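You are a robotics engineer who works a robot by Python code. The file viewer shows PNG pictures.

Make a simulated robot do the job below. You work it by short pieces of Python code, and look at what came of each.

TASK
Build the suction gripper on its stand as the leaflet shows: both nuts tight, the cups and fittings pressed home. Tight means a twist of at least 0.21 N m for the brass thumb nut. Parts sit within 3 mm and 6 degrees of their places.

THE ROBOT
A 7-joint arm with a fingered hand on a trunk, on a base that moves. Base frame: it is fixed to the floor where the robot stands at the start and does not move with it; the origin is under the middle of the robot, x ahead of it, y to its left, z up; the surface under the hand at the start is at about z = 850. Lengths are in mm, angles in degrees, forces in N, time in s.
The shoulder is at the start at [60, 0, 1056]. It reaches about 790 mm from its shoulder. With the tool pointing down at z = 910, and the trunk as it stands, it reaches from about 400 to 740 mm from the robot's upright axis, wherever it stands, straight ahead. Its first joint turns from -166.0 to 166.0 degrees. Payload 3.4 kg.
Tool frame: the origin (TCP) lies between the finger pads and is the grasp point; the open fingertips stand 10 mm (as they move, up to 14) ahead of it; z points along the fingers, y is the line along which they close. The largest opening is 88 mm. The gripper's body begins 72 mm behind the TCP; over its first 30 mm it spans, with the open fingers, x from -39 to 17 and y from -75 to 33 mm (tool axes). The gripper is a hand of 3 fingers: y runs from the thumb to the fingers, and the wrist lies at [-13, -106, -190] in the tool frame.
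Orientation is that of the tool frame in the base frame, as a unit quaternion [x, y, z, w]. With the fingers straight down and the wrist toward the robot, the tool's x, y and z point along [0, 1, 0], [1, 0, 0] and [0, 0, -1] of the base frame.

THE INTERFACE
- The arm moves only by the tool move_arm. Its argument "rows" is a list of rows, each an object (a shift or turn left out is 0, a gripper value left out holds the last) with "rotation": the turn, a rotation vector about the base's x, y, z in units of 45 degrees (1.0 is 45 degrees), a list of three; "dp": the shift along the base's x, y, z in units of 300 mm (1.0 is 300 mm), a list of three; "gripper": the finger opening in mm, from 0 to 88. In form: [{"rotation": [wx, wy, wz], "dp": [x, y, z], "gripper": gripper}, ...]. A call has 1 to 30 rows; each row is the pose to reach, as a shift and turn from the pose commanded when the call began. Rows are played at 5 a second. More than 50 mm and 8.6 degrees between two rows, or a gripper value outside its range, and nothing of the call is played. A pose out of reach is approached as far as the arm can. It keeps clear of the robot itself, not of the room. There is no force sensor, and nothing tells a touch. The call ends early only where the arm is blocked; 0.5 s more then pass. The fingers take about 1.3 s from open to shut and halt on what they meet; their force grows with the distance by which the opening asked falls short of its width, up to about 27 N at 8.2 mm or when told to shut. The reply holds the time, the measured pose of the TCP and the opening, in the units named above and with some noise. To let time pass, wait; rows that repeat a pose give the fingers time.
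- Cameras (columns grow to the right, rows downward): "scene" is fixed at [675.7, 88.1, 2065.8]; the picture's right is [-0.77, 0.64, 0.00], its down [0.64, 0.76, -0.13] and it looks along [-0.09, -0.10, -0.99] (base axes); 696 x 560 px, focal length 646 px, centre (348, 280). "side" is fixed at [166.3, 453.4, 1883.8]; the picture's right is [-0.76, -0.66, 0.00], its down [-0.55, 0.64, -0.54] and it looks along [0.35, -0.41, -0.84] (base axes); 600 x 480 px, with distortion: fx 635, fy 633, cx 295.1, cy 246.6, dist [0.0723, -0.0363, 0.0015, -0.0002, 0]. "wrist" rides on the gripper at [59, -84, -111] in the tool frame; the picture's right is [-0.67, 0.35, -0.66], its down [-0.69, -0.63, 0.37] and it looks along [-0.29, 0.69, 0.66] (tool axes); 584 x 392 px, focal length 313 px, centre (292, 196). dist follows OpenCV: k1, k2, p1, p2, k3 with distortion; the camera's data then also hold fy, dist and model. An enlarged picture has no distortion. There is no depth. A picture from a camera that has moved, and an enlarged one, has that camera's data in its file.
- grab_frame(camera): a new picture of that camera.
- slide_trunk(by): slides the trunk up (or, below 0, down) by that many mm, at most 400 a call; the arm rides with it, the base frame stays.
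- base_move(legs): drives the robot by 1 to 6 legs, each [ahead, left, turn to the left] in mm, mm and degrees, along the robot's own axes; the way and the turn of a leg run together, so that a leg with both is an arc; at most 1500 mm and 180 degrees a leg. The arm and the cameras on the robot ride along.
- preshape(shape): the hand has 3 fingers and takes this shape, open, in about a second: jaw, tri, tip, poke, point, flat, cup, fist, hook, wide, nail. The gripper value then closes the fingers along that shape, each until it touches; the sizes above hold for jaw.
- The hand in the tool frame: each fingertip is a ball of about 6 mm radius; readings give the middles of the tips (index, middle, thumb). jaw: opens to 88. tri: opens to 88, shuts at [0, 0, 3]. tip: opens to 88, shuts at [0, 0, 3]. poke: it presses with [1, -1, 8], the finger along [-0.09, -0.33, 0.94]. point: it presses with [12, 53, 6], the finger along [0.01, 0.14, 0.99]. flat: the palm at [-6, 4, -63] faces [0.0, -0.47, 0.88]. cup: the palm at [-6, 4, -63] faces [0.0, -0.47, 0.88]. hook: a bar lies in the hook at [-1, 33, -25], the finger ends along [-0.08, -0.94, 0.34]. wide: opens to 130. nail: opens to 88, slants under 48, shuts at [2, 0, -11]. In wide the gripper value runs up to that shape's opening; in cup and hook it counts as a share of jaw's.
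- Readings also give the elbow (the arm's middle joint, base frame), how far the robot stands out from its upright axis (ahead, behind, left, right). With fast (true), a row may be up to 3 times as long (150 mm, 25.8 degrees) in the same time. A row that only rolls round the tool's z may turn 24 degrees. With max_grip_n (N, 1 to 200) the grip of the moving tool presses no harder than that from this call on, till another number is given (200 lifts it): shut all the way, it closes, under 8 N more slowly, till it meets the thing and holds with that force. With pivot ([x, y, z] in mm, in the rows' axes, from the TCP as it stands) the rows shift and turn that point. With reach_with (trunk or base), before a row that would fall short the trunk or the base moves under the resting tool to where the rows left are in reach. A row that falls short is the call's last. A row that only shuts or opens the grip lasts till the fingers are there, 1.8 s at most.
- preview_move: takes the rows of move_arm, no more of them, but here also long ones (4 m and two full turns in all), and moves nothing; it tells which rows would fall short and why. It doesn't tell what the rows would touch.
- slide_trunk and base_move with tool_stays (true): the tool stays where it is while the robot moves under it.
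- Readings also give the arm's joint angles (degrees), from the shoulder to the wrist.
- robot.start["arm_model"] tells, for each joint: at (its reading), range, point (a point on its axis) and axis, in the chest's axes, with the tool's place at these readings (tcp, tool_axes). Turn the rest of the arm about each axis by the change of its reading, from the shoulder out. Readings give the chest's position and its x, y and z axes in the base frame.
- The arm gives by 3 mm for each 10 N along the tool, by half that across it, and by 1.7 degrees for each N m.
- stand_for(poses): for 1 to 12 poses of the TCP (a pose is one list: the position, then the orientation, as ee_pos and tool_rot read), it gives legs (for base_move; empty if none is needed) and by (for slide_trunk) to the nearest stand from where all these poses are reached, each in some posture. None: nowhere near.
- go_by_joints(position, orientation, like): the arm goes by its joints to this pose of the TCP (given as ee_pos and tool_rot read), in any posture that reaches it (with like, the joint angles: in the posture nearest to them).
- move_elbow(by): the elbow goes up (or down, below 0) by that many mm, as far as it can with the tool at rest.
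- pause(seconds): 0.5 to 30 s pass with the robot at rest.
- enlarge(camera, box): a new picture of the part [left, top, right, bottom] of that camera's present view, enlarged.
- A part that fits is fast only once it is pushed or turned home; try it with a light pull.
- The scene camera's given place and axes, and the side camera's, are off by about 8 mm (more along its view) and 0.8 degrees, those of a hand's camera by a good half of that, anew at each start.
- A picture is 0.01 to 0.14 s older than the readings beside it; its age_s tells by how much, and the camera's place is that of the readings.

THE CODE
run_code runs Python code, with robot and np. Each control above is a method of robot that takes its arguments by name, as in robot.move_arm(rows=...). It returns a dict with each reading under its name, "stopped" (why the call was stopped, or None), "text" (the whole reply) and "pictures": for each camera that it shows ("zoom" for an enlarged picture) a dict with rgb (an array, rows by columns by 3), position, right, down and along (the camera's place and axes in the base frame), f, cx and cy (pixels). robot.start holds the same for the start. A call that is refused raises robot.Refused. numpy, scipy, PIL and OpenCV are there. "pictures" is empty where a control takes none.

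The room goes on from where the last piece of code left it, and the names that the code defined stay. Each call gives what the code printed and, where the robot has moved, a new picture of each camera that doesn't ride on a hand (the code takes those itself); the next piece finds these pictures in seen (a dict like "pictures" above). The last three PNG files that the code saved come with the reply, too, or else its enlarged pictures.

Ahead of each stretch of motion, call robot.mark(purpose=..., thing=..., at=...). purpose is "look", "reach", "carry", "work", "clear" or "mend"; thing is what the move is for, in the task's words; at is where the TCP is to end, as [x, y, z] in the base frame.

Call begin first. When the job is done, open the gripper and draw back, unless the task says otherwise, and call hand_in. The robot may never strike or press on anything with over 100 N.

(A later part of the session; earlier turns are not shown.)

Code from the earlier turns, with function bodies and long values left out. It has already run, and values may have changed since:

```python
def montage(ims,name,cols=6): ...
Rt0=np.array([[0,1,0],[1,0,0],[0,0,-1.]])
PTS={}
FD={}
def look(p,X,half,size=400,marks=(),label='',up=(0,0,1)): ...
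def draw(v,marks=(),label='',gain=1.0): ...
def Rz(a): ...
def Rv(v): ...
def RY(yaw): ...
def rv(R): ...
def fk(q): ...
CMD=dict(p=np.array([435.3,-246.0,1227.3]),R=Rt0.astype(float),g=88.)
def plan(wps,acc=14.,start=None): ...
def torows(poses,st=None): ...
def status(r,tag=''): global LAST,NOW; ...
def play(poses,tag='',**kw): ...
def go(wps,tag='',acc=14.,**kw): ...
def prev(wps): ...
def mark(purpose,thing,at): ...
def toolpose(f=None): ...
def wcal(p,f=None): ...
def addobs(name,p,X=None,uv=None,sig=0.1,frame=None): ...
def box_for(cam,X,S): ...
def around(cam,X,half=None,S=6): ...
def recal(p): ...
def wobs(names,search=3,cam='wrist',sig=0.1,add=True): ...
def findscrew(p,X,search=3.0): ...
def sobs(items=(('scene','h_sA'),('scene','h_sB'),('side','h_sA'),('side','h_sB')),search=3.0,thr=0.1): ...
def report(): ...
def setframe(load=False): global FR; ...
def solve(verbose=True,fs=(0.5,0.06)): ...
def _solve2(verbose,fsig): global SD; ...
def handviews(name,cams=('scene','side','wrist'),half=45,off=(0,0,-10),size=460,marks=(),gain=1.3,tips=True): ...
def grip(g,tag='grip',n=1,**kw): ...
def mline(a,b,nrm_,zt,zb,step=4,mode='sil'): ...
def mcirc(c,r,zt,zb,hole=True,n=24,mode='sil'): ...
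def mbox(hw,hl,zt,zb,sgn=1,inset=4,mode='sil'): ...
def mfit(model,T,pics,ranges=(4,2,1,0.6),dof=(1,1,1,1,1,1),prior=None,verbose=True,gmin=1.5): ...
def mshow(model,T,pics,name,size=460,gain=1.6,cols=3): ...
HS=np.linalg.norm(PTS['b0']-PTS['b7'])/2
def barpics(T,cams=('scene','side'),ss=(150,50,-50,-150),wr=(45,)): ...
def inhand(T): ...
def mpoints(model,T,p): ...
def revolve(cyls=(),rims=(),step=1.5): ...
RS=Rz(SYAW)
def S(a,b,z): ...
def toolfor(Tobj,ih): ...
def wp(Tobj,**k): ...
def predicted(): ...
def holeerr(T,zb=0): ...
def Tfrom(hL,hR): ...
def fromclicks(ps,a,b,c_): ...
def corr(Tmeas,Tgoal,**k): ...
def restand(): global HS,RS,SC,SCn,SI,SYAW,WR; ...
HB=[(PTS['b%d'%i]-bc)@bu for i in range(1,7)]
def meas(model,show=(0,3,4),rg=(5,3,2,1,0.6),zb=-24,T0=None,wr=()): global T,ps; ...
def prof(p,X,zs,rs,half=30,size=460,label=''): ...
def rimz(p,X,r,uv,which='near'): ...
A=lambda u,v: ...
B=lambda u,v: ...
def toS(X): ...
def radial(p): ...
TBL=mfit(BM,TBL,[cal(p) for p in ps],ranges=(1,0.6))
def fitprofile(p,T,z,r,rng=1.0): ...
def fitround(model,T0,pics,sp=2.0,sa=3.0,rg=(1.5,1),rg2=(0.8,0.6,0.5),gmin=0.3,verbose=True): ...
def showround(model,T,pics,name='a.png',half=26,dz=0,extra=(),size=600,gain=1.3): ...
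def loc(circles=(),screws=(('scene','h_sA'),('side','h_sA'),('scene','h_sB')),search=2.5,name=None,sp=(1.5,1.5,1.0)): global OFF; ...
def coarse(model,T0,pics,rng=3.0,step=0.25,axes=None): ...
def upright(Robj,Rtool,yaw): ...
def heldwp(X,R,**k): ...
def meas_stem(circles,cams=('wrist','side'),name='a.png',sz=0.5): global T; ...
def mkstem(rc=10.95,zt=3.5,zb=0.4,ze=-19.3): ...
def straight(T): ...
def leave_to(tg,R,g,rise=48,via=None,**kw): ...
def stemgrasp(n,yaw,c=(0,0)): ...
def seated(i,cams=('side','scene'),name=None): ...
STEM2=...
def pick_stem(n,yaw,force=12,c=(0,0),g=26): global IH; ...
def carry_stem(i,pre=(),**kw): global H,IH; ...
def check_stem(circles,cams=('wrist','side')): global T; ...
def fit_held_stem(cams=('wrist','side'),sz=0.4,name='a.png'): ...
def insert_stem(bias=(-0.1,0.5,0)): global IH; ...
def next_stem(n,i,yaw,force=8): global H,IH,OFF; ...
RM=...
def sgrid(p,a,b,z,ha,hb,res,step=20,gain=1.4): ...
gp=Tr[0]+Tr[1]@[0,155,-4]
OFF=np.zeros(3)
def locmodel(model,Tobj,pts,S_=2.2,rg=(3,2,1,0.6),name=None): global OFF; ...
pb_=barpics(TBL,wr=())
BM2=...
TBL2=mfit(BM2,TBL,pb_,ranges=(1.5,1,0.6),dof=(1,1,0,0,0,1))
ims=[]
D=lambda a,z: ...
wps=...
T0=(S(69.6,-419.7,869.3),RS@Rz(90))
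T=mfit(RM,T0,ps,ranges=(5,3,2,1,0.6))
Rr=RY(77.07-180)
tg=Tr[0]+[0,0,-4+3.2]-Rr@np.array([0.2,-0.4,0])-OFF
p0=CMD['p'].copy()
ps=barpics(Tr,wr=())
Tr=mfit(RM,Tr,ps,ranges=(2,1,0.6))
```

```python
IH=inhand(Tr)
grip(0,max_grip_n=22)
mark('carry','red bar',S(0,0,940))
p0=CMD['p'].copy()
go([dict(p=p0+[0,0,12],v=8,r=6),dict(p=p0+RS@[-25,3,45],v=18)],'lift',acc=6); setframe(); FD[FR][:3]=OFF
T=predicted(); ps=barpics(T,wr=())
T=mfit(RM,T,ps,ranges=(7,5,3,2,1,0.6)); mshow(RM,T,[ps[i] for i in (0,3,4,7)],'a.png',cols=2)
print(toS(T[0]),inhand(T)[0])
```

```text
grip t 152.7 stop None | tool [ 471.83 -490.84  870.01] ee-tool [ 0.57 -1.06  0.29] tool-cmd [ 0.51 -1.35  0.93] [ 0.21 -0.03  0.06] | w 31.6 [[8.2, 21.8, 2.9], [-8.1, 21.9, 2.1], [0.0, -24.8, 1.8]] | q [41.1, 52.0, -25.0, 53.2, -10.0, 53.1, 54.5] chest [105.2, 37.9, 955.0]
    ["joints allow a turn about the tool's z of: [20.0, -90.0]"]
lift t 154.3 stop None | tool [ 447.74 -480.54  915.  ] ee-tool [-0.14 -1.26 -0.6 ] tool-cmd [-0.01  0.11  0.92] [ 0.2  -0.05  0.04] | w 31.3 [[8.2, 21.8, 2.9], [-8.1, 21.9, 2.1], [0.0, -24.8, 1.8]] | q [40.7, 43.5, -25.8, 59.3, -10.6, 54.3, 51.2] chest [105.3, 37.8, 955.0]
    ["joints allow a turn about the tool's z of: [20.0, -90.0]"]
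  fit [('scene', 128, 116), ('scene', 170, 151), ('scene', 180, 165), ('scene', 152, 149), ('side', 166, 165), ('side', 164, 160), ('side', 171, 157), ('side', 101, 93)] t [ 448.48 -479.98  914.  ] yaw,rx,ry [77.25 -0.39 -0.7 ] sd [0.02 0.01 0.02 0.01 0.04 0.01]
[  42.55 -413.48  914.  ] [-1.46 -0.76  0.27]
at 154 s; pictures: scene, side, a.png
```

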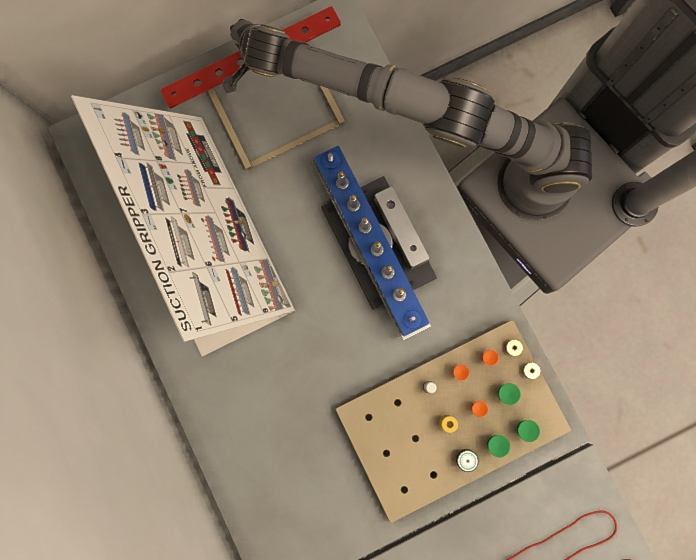

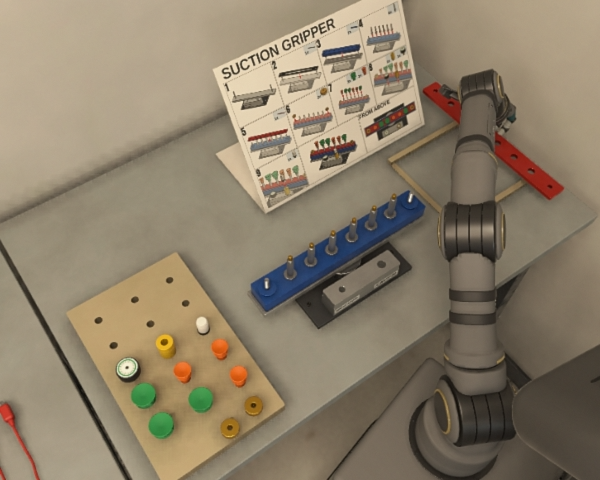

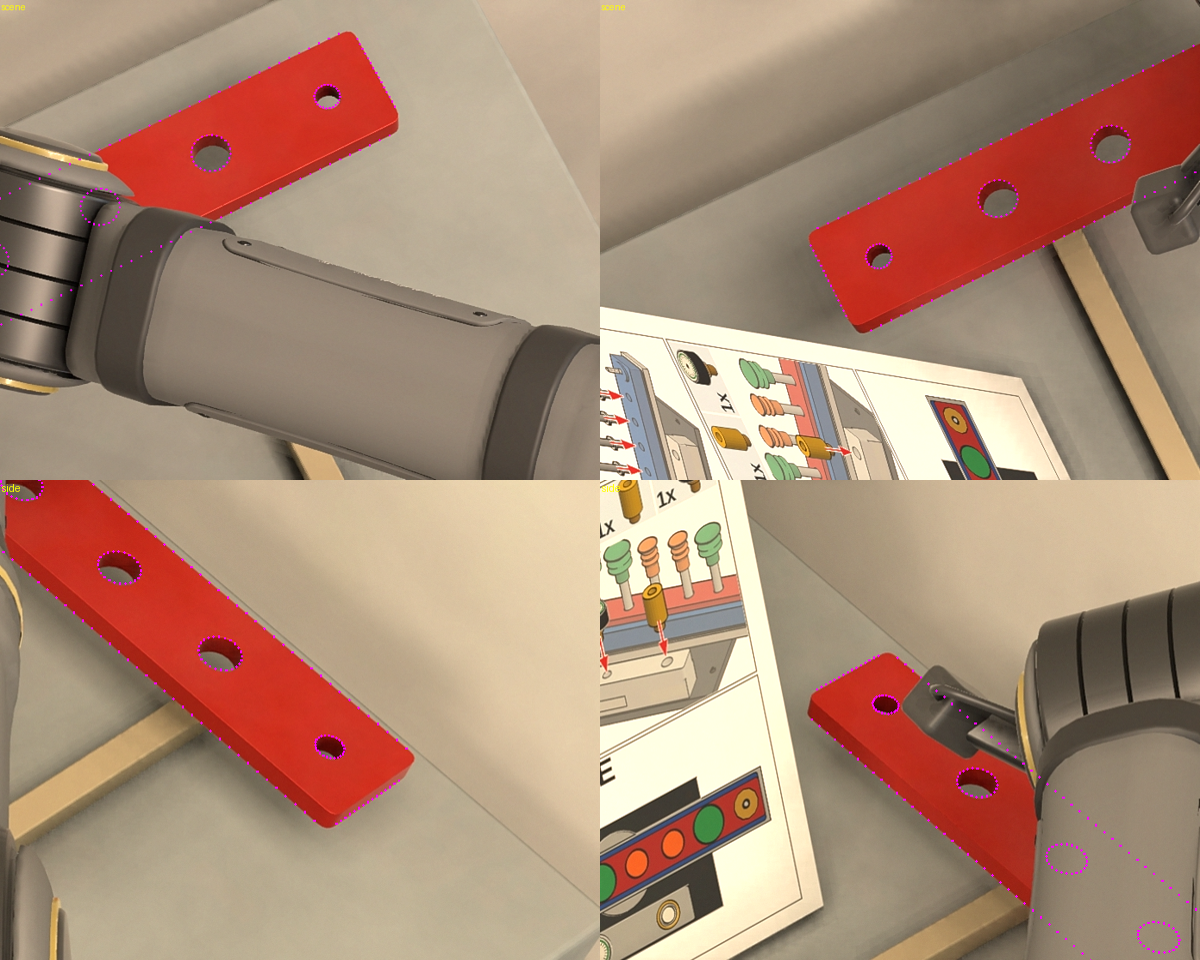

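```python
T=(T[0],T[1]@Rz(180)); IH=inhand(T)
wps=[corr(T,(S(5,-395,975),RS@Rz(-85)),v=26,r=35),corr(T,(S(-8,-320,1026),RS@Rz(-62)),v=28,r=45),corr(T,(S(0,-70,1026),RS@Rz(-8)),v=32,r=40),corr(T,(S(0,0,1008),RS),v=20)]
pl=plan(wps,6); Rel=CMD['R'].T@T[1]; trel=CMD['R'].T@(T[0]-CMD['p'])
B_=np.array([[x,y,-8] for x in (-20,0,20) for y in np.linspace(-180,180,19)])
for q in pl:
    W=np.array([toS(q['p']+q['R']@(trel+Rel@b)) for b in B_])
    lf=np.maximum((178+(W[:,2]-849)*0.577-W[:,0])*0.866,-372-W[:,1]).min(); m=(np.abs(W[:,0])<25)&(np.abs(W[:,1])<175)
    print('leaf %.0f wall %.0f stems %s'%(lf,W[:,1].min()+537,'%.0f'%(W[m,2].min()-989.3) if m.any() else '-'),end=' | ')
txt=robot.preview_move(rows=torows(pl))['text'].split('\n')[0]; print('\n',len(pl),txt)
```

```text
leaf 16 wall 101 stems - | leaf 12 wall 102 stems - | leaf 19 wall 103 stems - | leaf 35 wall 105 stems - | leaf 50 wall 106 stems - | leaf 61 wall 107 stems - | leaf 70 wall 109 stems - | leaf 80 wall 111 stems - | leaf 90 wall 114 stems - | leaf 99 wall 120 stems - | leaf 107 wall 130 stems - | leaf 114 wall 143 stems - | leaf 122 wall 157 stems - | leaf 132 wall 172 stems 29 | leaf 142 wall 189 stems 29 | leaf 154 wall 207 stems 29 | leaf 166 wall 227 stems 29 | leaf 178 wall 249 stems 29 | leaf 190 wall 270 stems 28 | leaf 198 wall 288 stems 26 | leaf 203 wall 306 stems 23 | leaf 207 wall 325 stems 19 | leaf 210 wall 341 stems 15 | leaf 211 wall 352 stems 12 | leaf 212 wall 357 stems 11 | 
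 25 every row is in reach
at 154 s; pictures: scene, side
```

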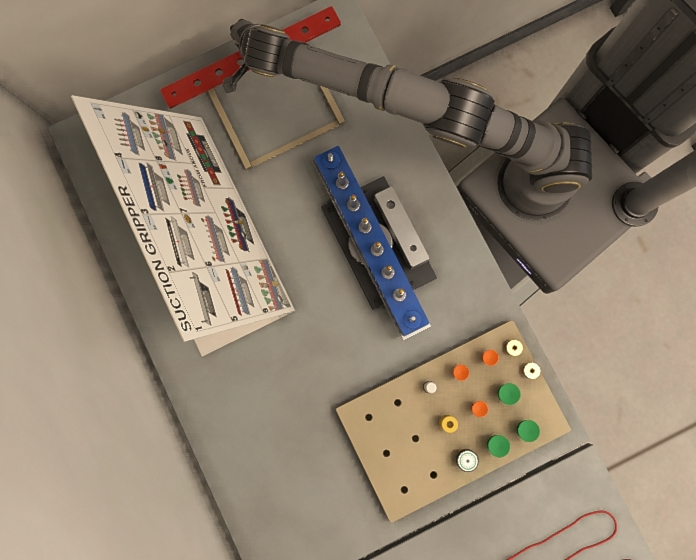

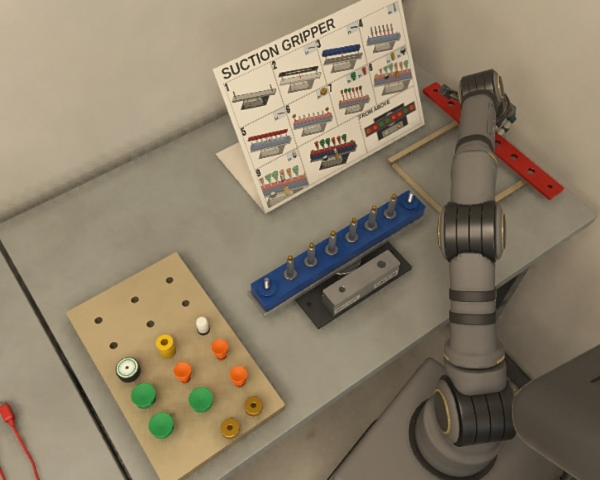

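```python
wps=[corr(T,(S(0,-412,968),RS@Rz(-89)),v=26,r=35),corr(T,(S(-8,-320,1026),RS@Rz(-62)),v=30,r=45),corr(T,(S(0,-70,1026),RS@Rz(-8)),v=34,r=40),corr(T,(S(0,0,1007),RS),v=20)]
go(wps,'over',acc=7); OFF=np.array([-0.5,0,1.])
def meas_red(rg=(5,3,2,1,0.6)):
    global T,ps
    loc([],name='b.png',search=3.5); T=predicted(); ps=barpics(T,wr=(40,))
    T=mfit(RM,T,ps,ranges=rg); mshow(RM,T,[ps[i] for i in (0,3,4,5,7,8)],'a.png')
    holeerr(T,-8); print('in hand',inhand(T)[0], rv(inhand(T)[1]@Rt0))
meas_red()
```

```text
over t 160.5 stop None | tool [ 504.63  -69.15 1007.94] ee-tool [ 2.67 -0.45  1.26] tool-cmd [-1.27 -0.2   0.85] [ 0.21 -0.24  0.14] | w 30.7 [[6.9, 23.6, 2.9], [-7.2, 23.1, 3.3], [0.0, -24.8, 1.8]] | q [14.2, -21.0, -6.4, 119.8, 2.9, 43.5, -8.7] chest [104.9, 40.1, 956.1]
    ["joints allow a turn about the tool's z of: [130.0, -120.0]"]
loc off [-0.77  0.87  1.38] n 3 res [0.06, 0.09, 0.05] sd [0.18 0.22 0.47]
  fit [('scene', 133, 130), ('scene', 147, 138), ('scene', 146, 138), ('scene', 130, 129), ('side', 148, 148), ('side', 152, 148), ('side', 75, 65), ('side', 30, 17), ('wrist', 126, 102)] t [ 504.54  -68.57 1007.89] yaw,rx,ry [-14.14   2.07  -0.58] sd [0.01 0.01 0.02 0.01 0.07 0.  ]
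tL hole-stud (across, along, z) [ 0.64 -0.48 44.25]
tR hole-stud (across, along, z) [-1.67  0.03 32.63]
in hand [-0.61 -0.46  0.58] [0.3  2.2  0.39]
at 160 s; pictures: scene, side, b.png, a.png
```

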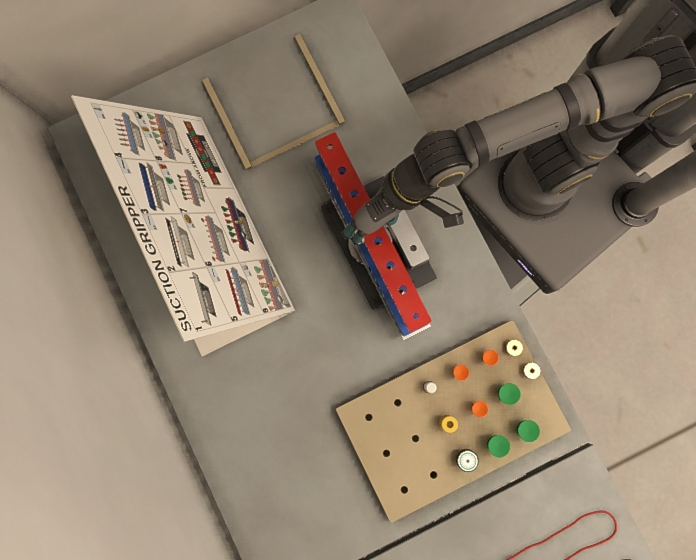

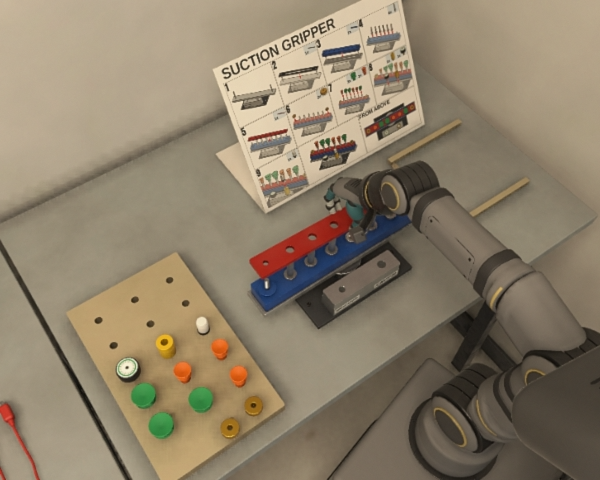

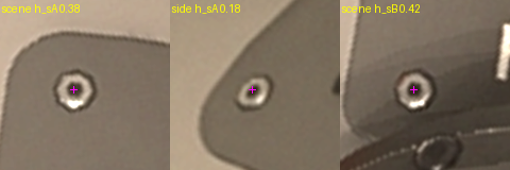

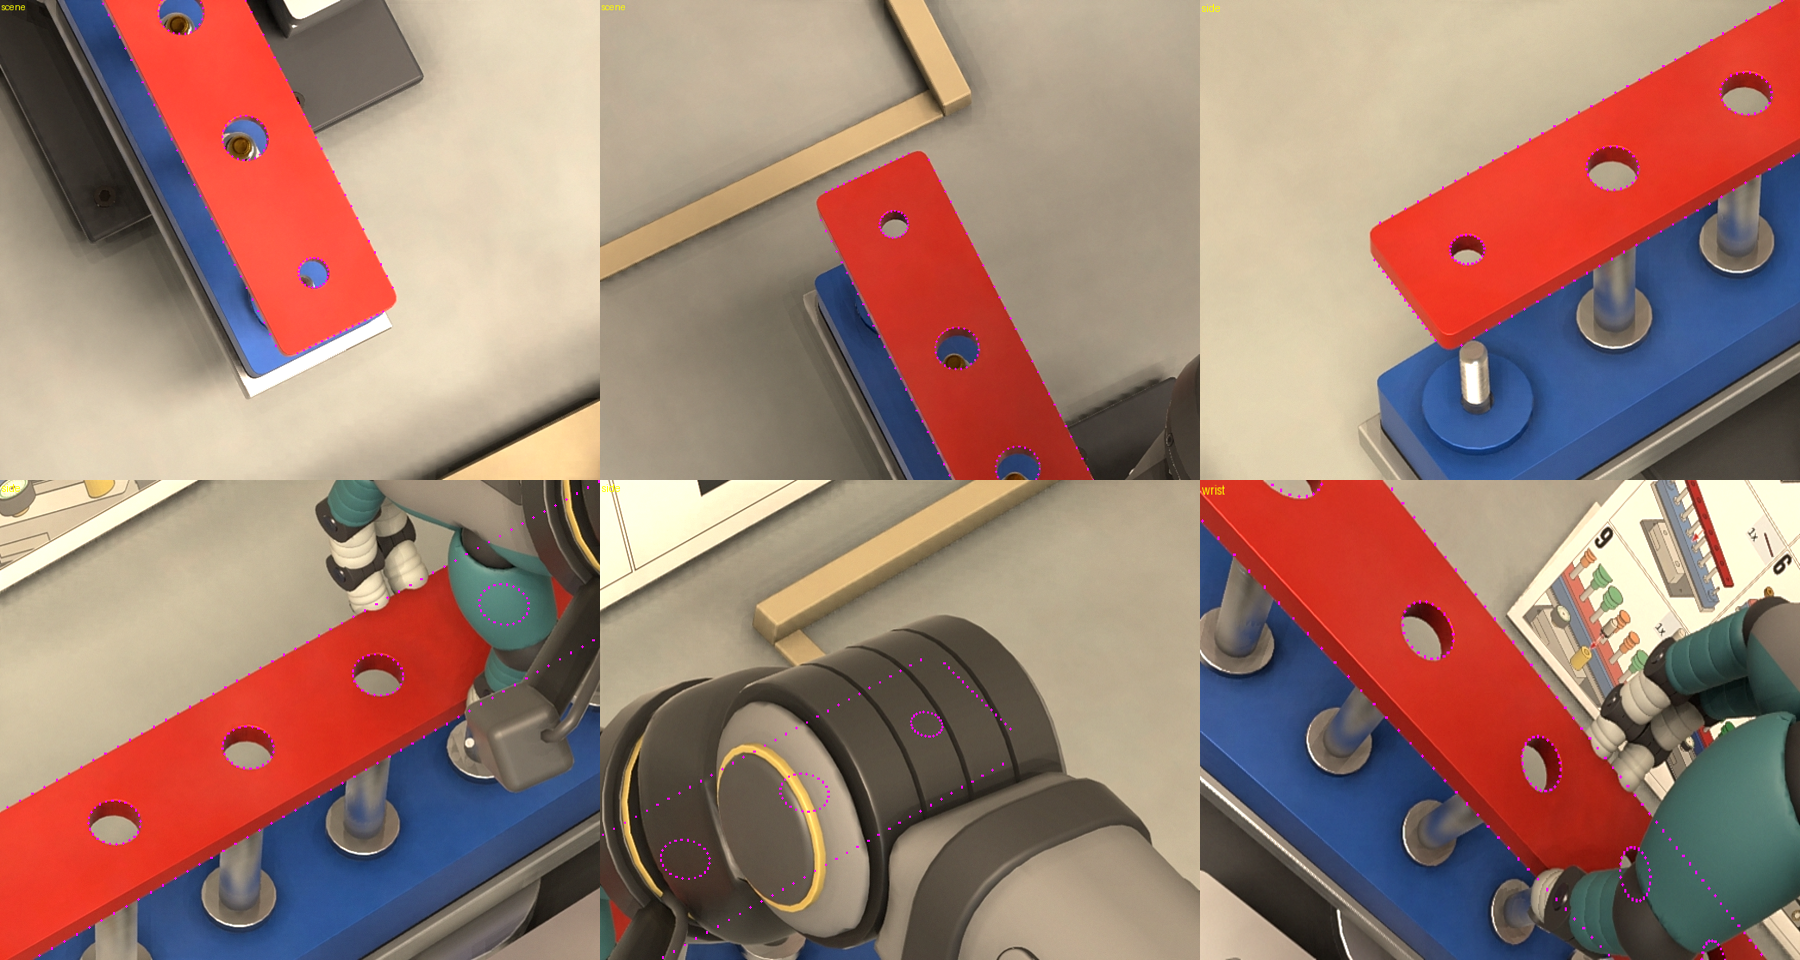

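```python
IH=inhand(T); ab=(-0.25,-0.35)
go([corr(T,(S(*ab,1001),RS),v=4,r=1),corr(T,(S(*ab,991),RS),v=4)],'tips',acc=3); meas_red(rg=(3,2,1,0.6))
```

```text
tips t 162.2 stop None | tool [506.05 -70.11 992.32] ee-tool [ 1.35 -0.89  0.28] tool-cmd [-0.22 -1.21  2.14] [ 0.24  0.03 -0.25] | w 30.6 [[6.9, 23.6, 2.9], [-7.2, 23.1, 3.3], [0.0, -24.8, 1.8]] | q [14.9, -20.0, -4.8, 121.7, 0.5, 41.2, -7.3] chest [104.9, 40.2, 956.1]
    ["joints allow a turn about the tool's z of: [130.0, -130.0]"]
loc off [-0.12 -0.22  2.15] n 3 res [0.03, 0.11, 0.01] sd [0.18 0.22 0.48]
  fit [('scene', 134, 133), ('scene', 151, 142), ('scene', 153, 145), ('scene', 137, 133), ('side', 148, 148), ('side', 147, 143), ('side', 81, 66), ('side', 30, 18), ('wrist', 123, 91)] t [505.62 -69.51 991.98] yaw,rx,ry [-12.98   0.17   0.64] sd [0.01 0.01 0.02 0.01 0.07 0.  ]
tL hole-stud (across, along, z) [-1.51 -1.32 23.01]
tR hole-stud (across, along, z) [ 2.68 -0.99 22.03]
in hand [-0.5  -0.42  0.37] [ 0.65  2.39 -0.76]
at 162 s; pictures: scene, side, b.png, a.png
```

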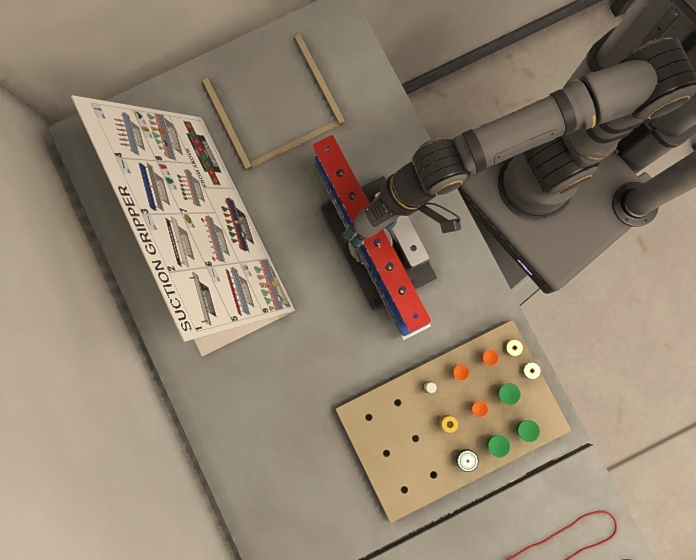

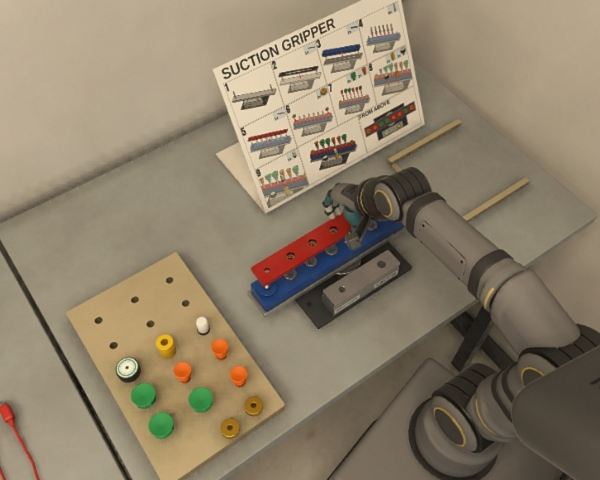

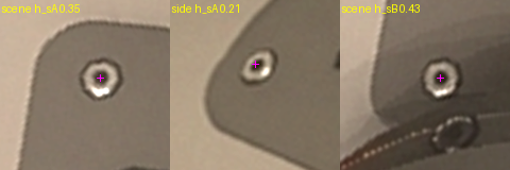

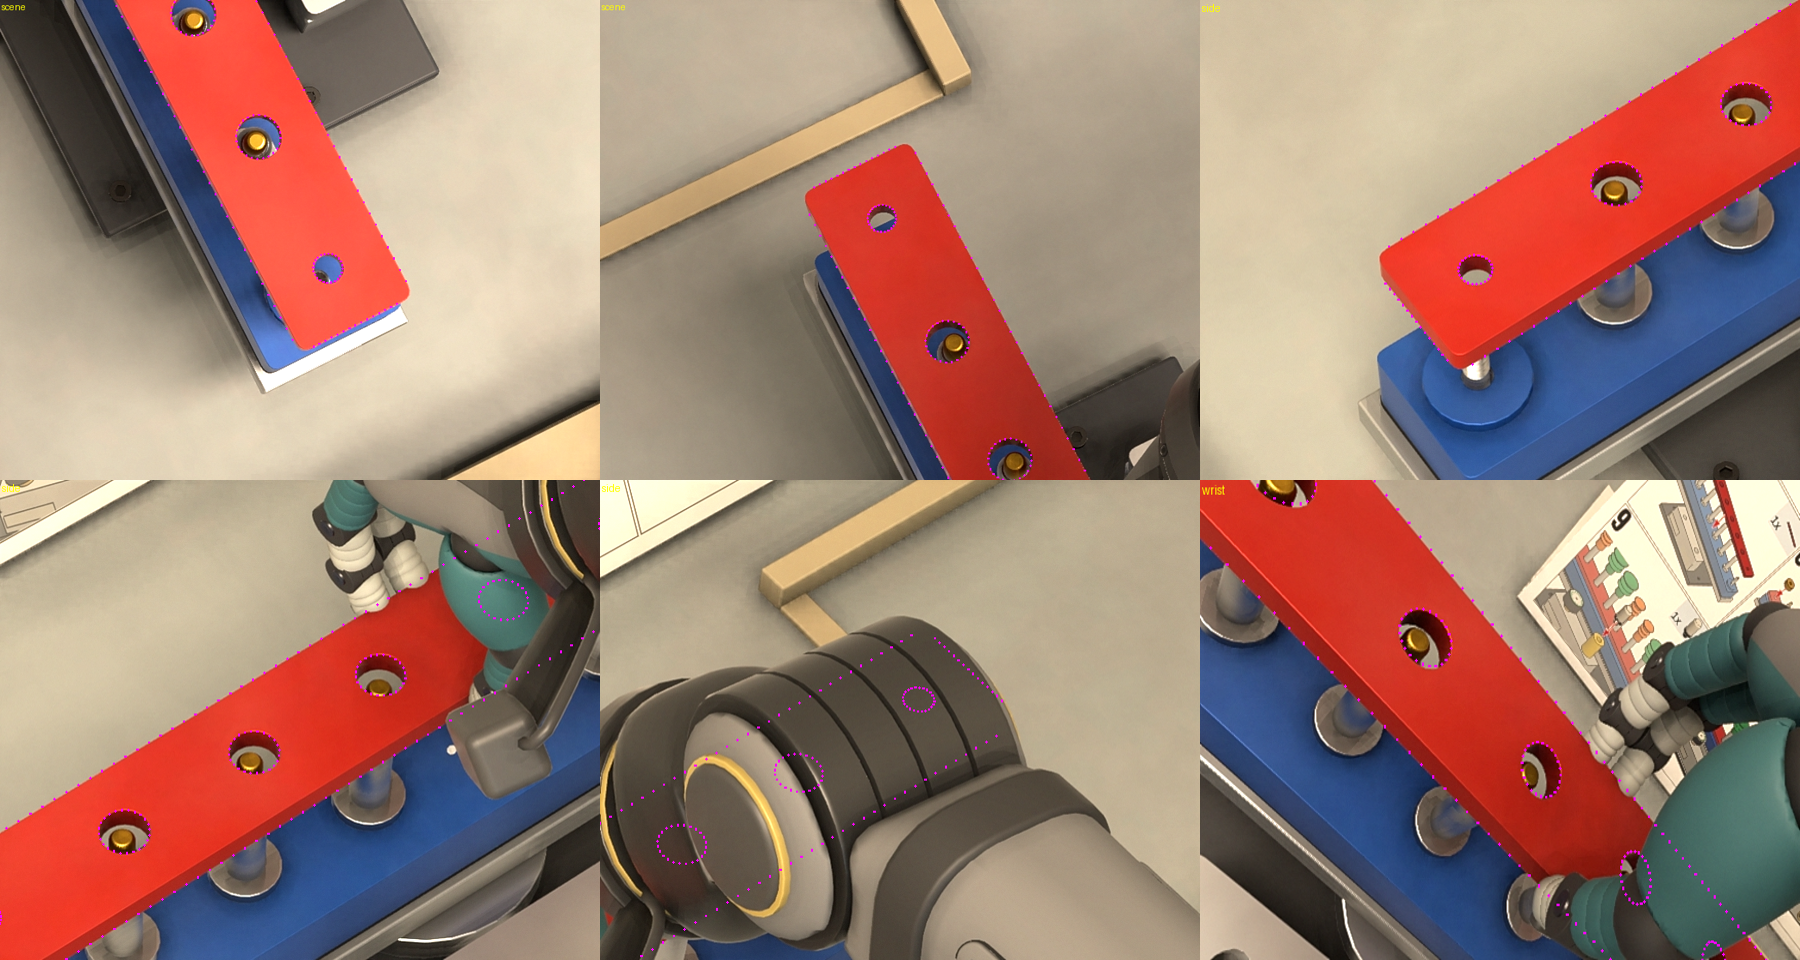

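```python
IH=inhand(T)
go([corr(T,(S(*ab,989.5),RS@Rz(0.15)),v=2,r=0.5),corr(T,(S(*ab,982),RS@Rz(0.15)),v=3,r=1),corr(T,(S(*ab,973),RS@Rz(0.15)),v=4)],'bodies',acc=3); meas_red(rg=(3,2,1,0.6))
```

```text
bodies t 164.3 stop None | tool [506.24 -69.69 974.38] ee-tool [ 0.16 -0.31 -1.48] tool-cmd [ 0.65 -1.8   3.18] [0.23 0.1  0.37] | w 30.6 [[6.9, 23.6, 2.9], [-7.2, 23.1, 3.3], [1.3, -23.6, 2.1]] | q [14.9, -20.0, -4.7, 125.5, 0.3, 36.8, -7.1] chest [104.9, 40.2, 956.1]
    ["joints allow a turn about the tool's z of: [150.0, -140.0]"]
loc off [0.35 0.05 1.16] n 3 res [0.1, 0.15, 0.07] sd [0.18 0.22 0.49]
  fit [('scene', 140, 124), ('scene', 151, 126), ('scene', 148, 128), ('scene', 141, 134), ('side', 146, 130), ('side', 150, 124), ('side', 75, 61), ('side', 40, 31), ('wrist', 118, 88)] t [505.24 -67.88 971.73] yaw,rx,ry [-14.31   0.06   0.14] sd [0.01 0.01 0.02 0.01 0.08 0.  ]
tL hole-stud (across, along, z) [1.54 0.17 2.46]
tR hole-stud (across, along, z) [-1.73  0.48  2.07]
in hand [-0.19 -0.67  0.64] [0.76 2.48 0.59]
at 164 s; pictures: scene, side, b.png, a.png
```

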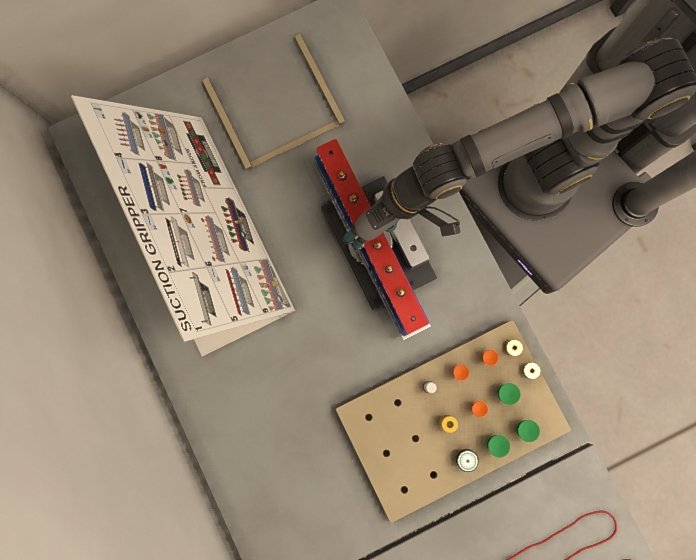

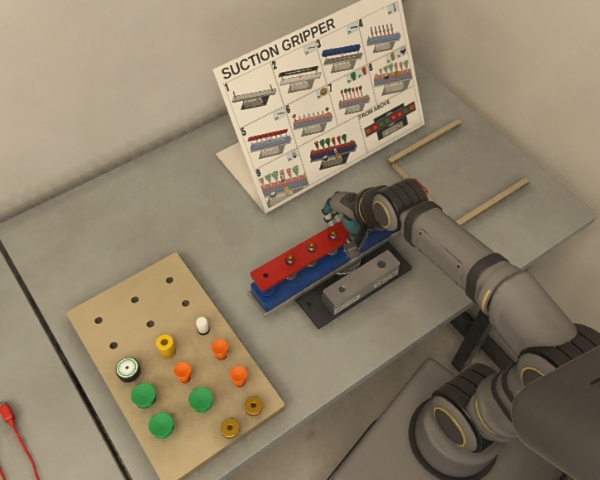

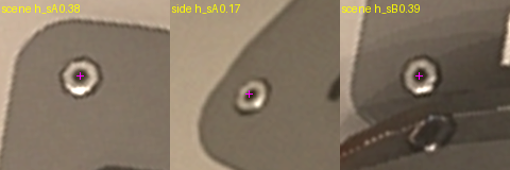

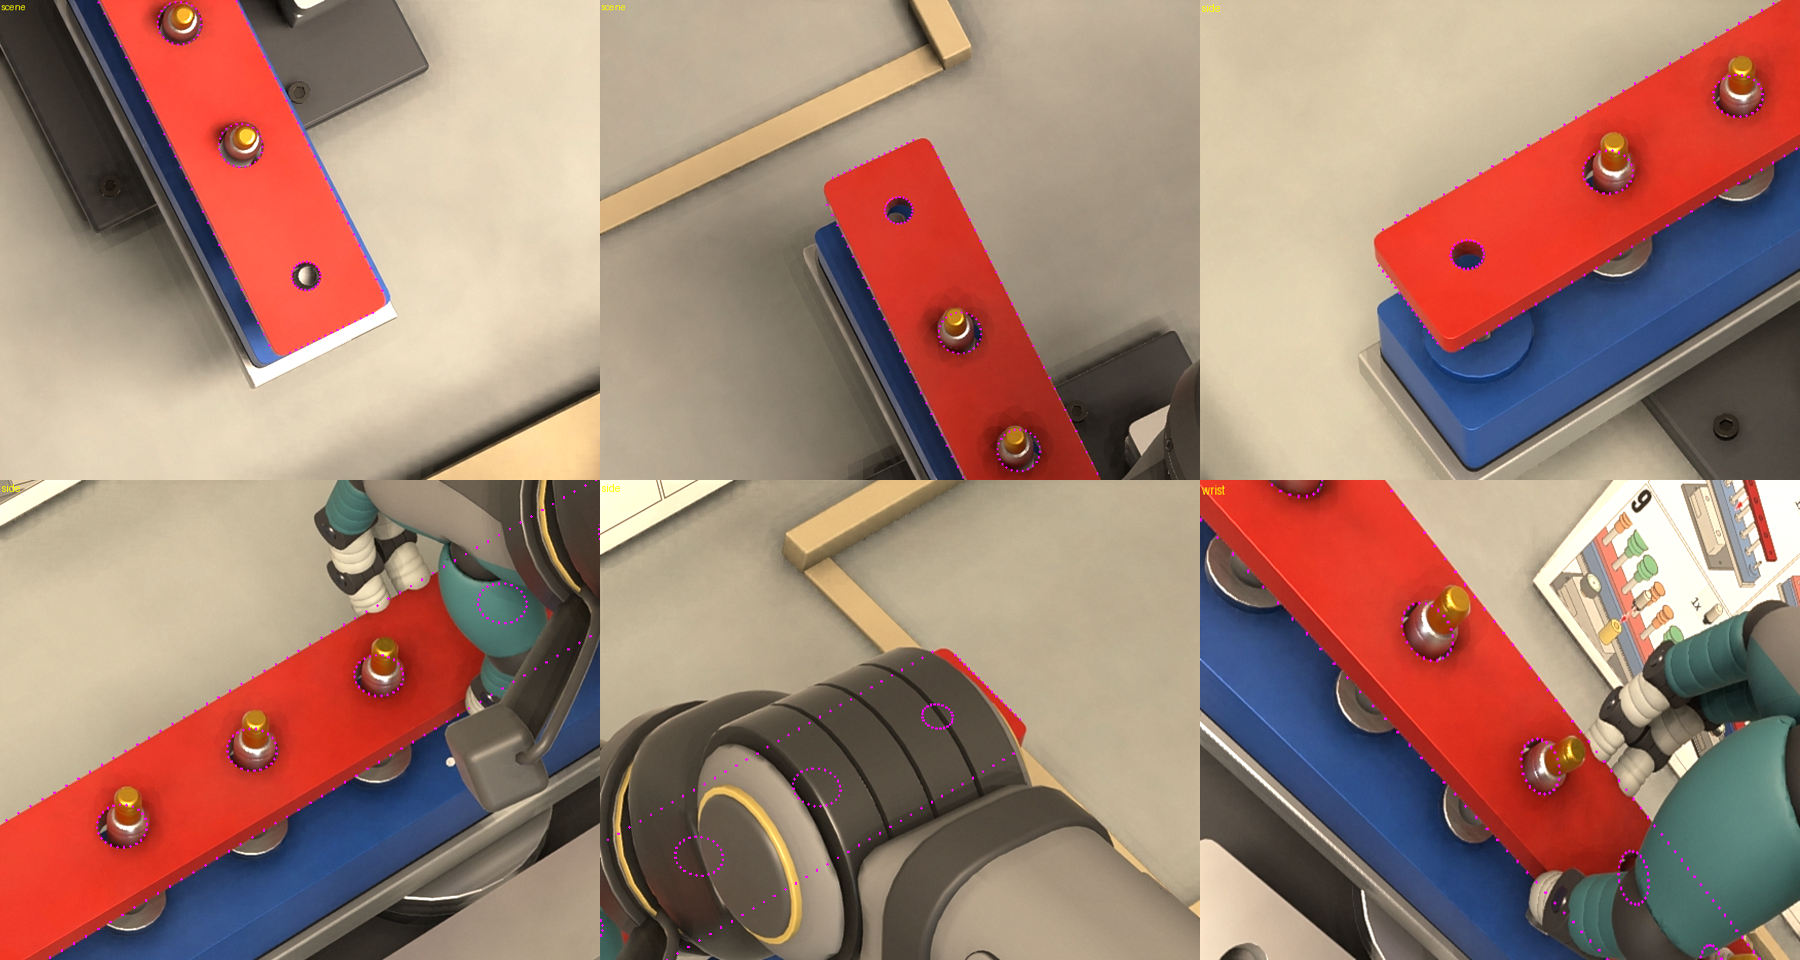

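```python
IH=inhand(T); ab=(-0.1,-0.1)
go([corr(T,(S(*ab,971),RS@Rz(-0.1)),v=1.2,r=0.2),corr(T,(S(*ab,963),RS@Rz(-0.1)),v=2.5)],'studs',acc=3); meas_red(rg=(4,3,2,1,0.6))
```

```text
studs t 166.1 stop None | tool [505.52 -69.47 964.87] ee-tool [ 1.38 -0.63 -1.37] tool-cmd [ 0.05 -1.18  2.39] [-0.06 -0.05 -0.07] | w 30.6 [[6.9, 23.6, 2.9], [-7.2, 23.1, 3.3], [-0.6, -23.7, 1.4]] | q [14.9, -19.8, -4.8, 127.1, 0.2, 34.6, -7.3] chest [104.9, 40.2, 956.1]
    ["joints allow a turn about the tool's z of: [160.0, -150.0]"]
loc off [ 0.37 -0.81  1.28] n 3 res [0.03, 0.08, 0.03] sd [0.18 0.22 0.49]
  fit [('scene', 135, 128), ('scene', 147, 123), ('scene', 145, 126), ('scene', 135, 126), ('side', 143, 133), ('side', 148, 129), ('side', 84, 63), ('side', 37, 26), ('wrist', 114, 77)] t [505.23 -69.1  963.19] yaw,rx,ry [-13.91   0.4   -0.39] sd [0.01 0.01 0.02 0.01 0.07 0.  ]
tL hole-stud (across, along, z) [ 0.77 -0.96 -5.14]
tR hole-stud (across, along, z) [-0.26 -0.65 -7.41]
in hand [-0.12 -0.59  0.56] [0.57 3.13 0.24]
at 166 s; pictures: scene, side, b.png, a.png
```

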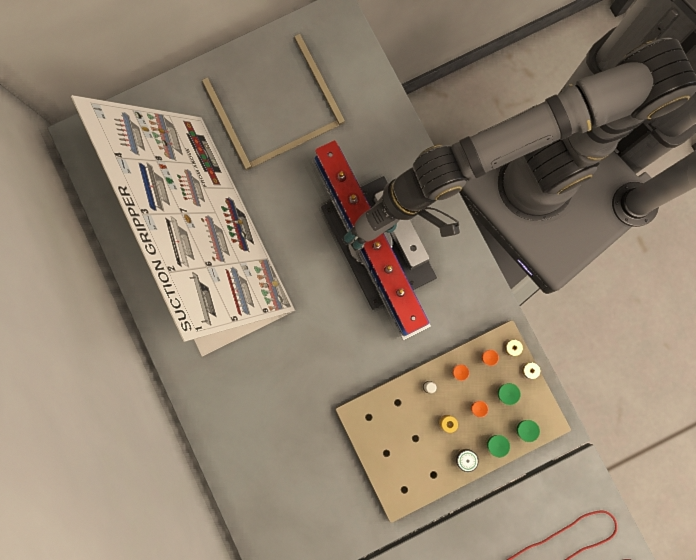

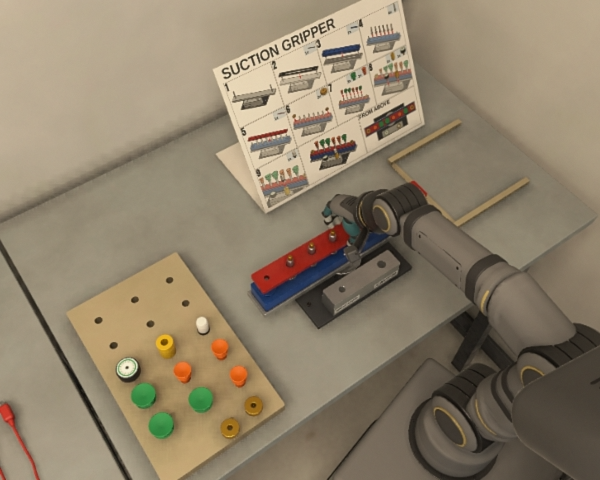

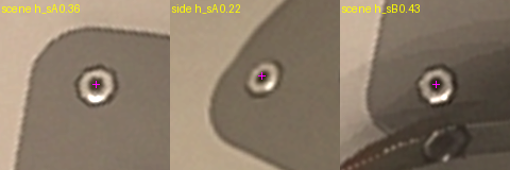

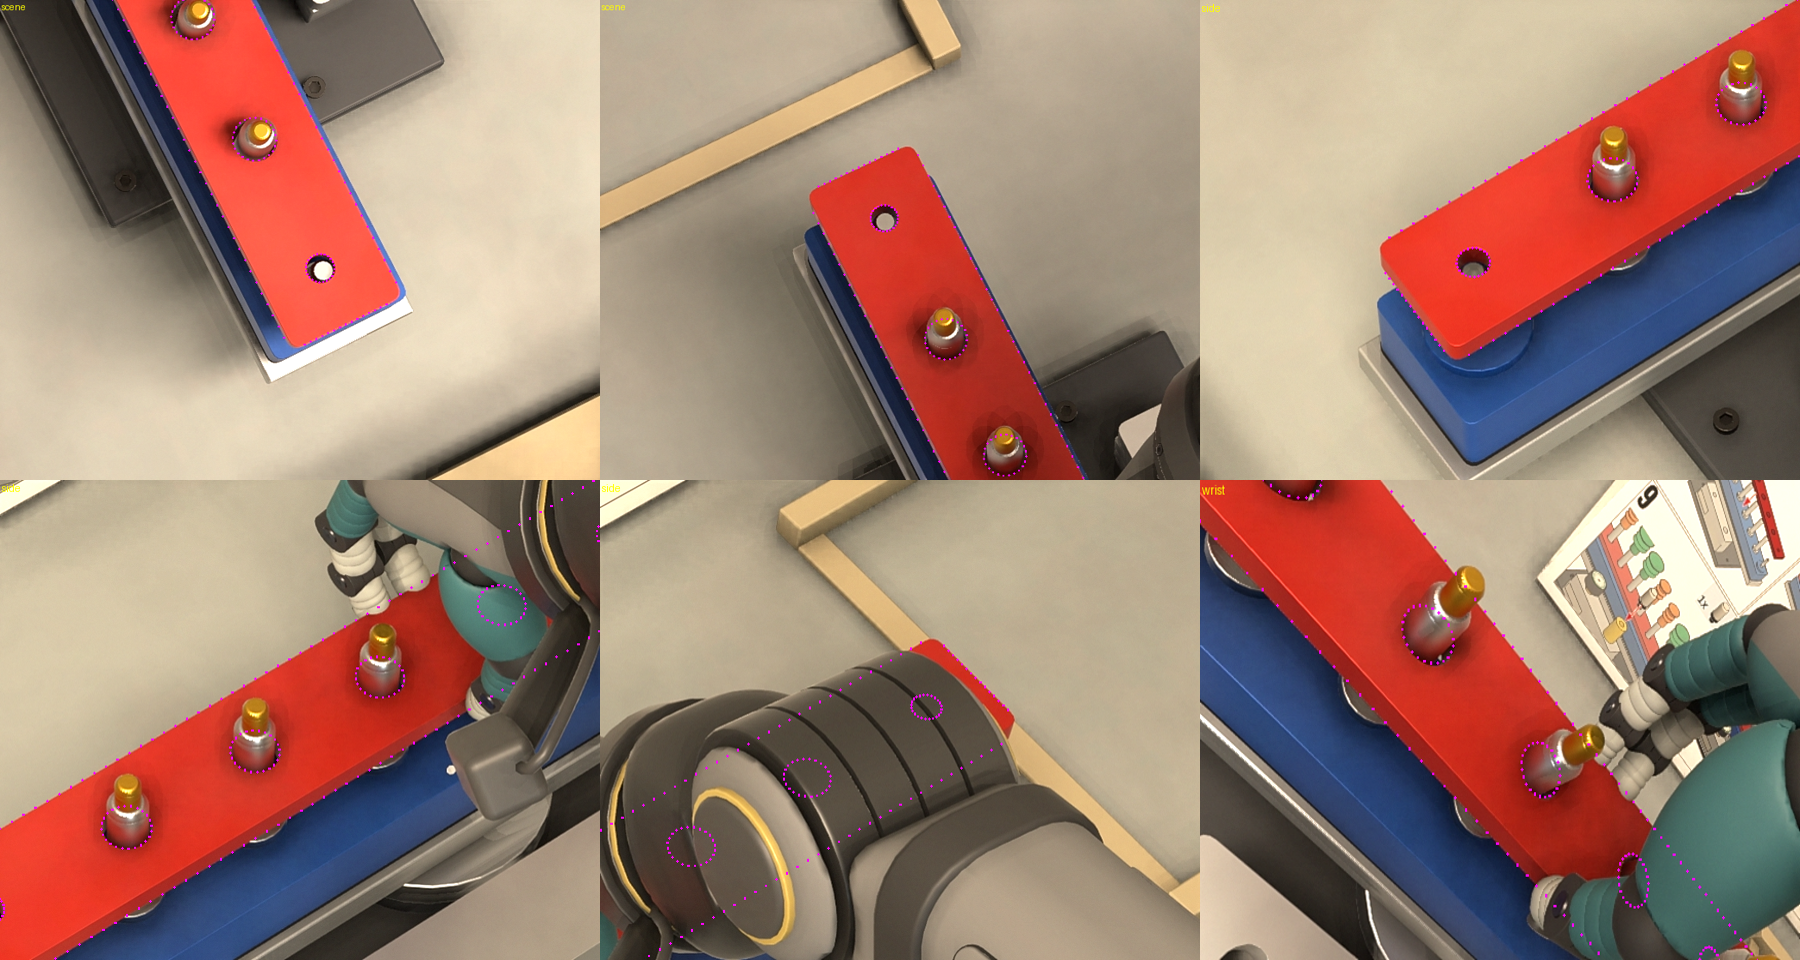

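```python
IH=inhand(T)
go([corr(T,(S(0,0,946),RS),v=6,r=1),corr(T,(S(0,0,940.2),RS),v=3)],'seat',acc=3); meas_red(rg=(4,3,2,1,0.6))
```

```text
seat t 167.7 stop None | tool [505.54 -67.87 942.12] ee-tool [ 0.56 -2.53  0.08] tool-cmd [ 0.07 -0.47  2.64] [ 0.19 -0.02  0.14] | w 29.9 [[8.6, 23.4, 4.5], [-7.2, 23.1, 3.3], [-0.6, -23.7, 1.4]] | q [14.6, -18.5, -5.0, 130.0, 0.3, 30.8, -7.8] chest [104.9, 40.1, 956.1]
    ["joints allow a turn about the tool's z of: [160.0, -160.0]"]
loc off [-0.03 -0.36  1.52] n 3 res [0.04, 0.06, 0.04] sd [0.18 0.22 0.5 ]
  fit [('scene', 138, 122), ('scene', 146, 126), ('scene', 150, 133), ('scene', 139, 129), ('side', 129, 121), ('side', 136, 120), ('side', 90, 74), ('side', 47, 35), ('wrist', 100, 91)] t [504.85 -67.74 940.58] yaw,rx,ry [-13.54   0.02   0.28] sd [0.01 0.01 0.02 0.01 0.07 0.  ]
tL hole-stud (across, along, z) [ -1.03   0.22 -28.8 ]
tR hole-stud (across, along, z) [ -0.03   0.52 -28.96]
in hand [-0.09 -0.58  0.42] [0.76 2.91 0.27]
at 168 s; pictures: scene, side, b.png, a.png
```

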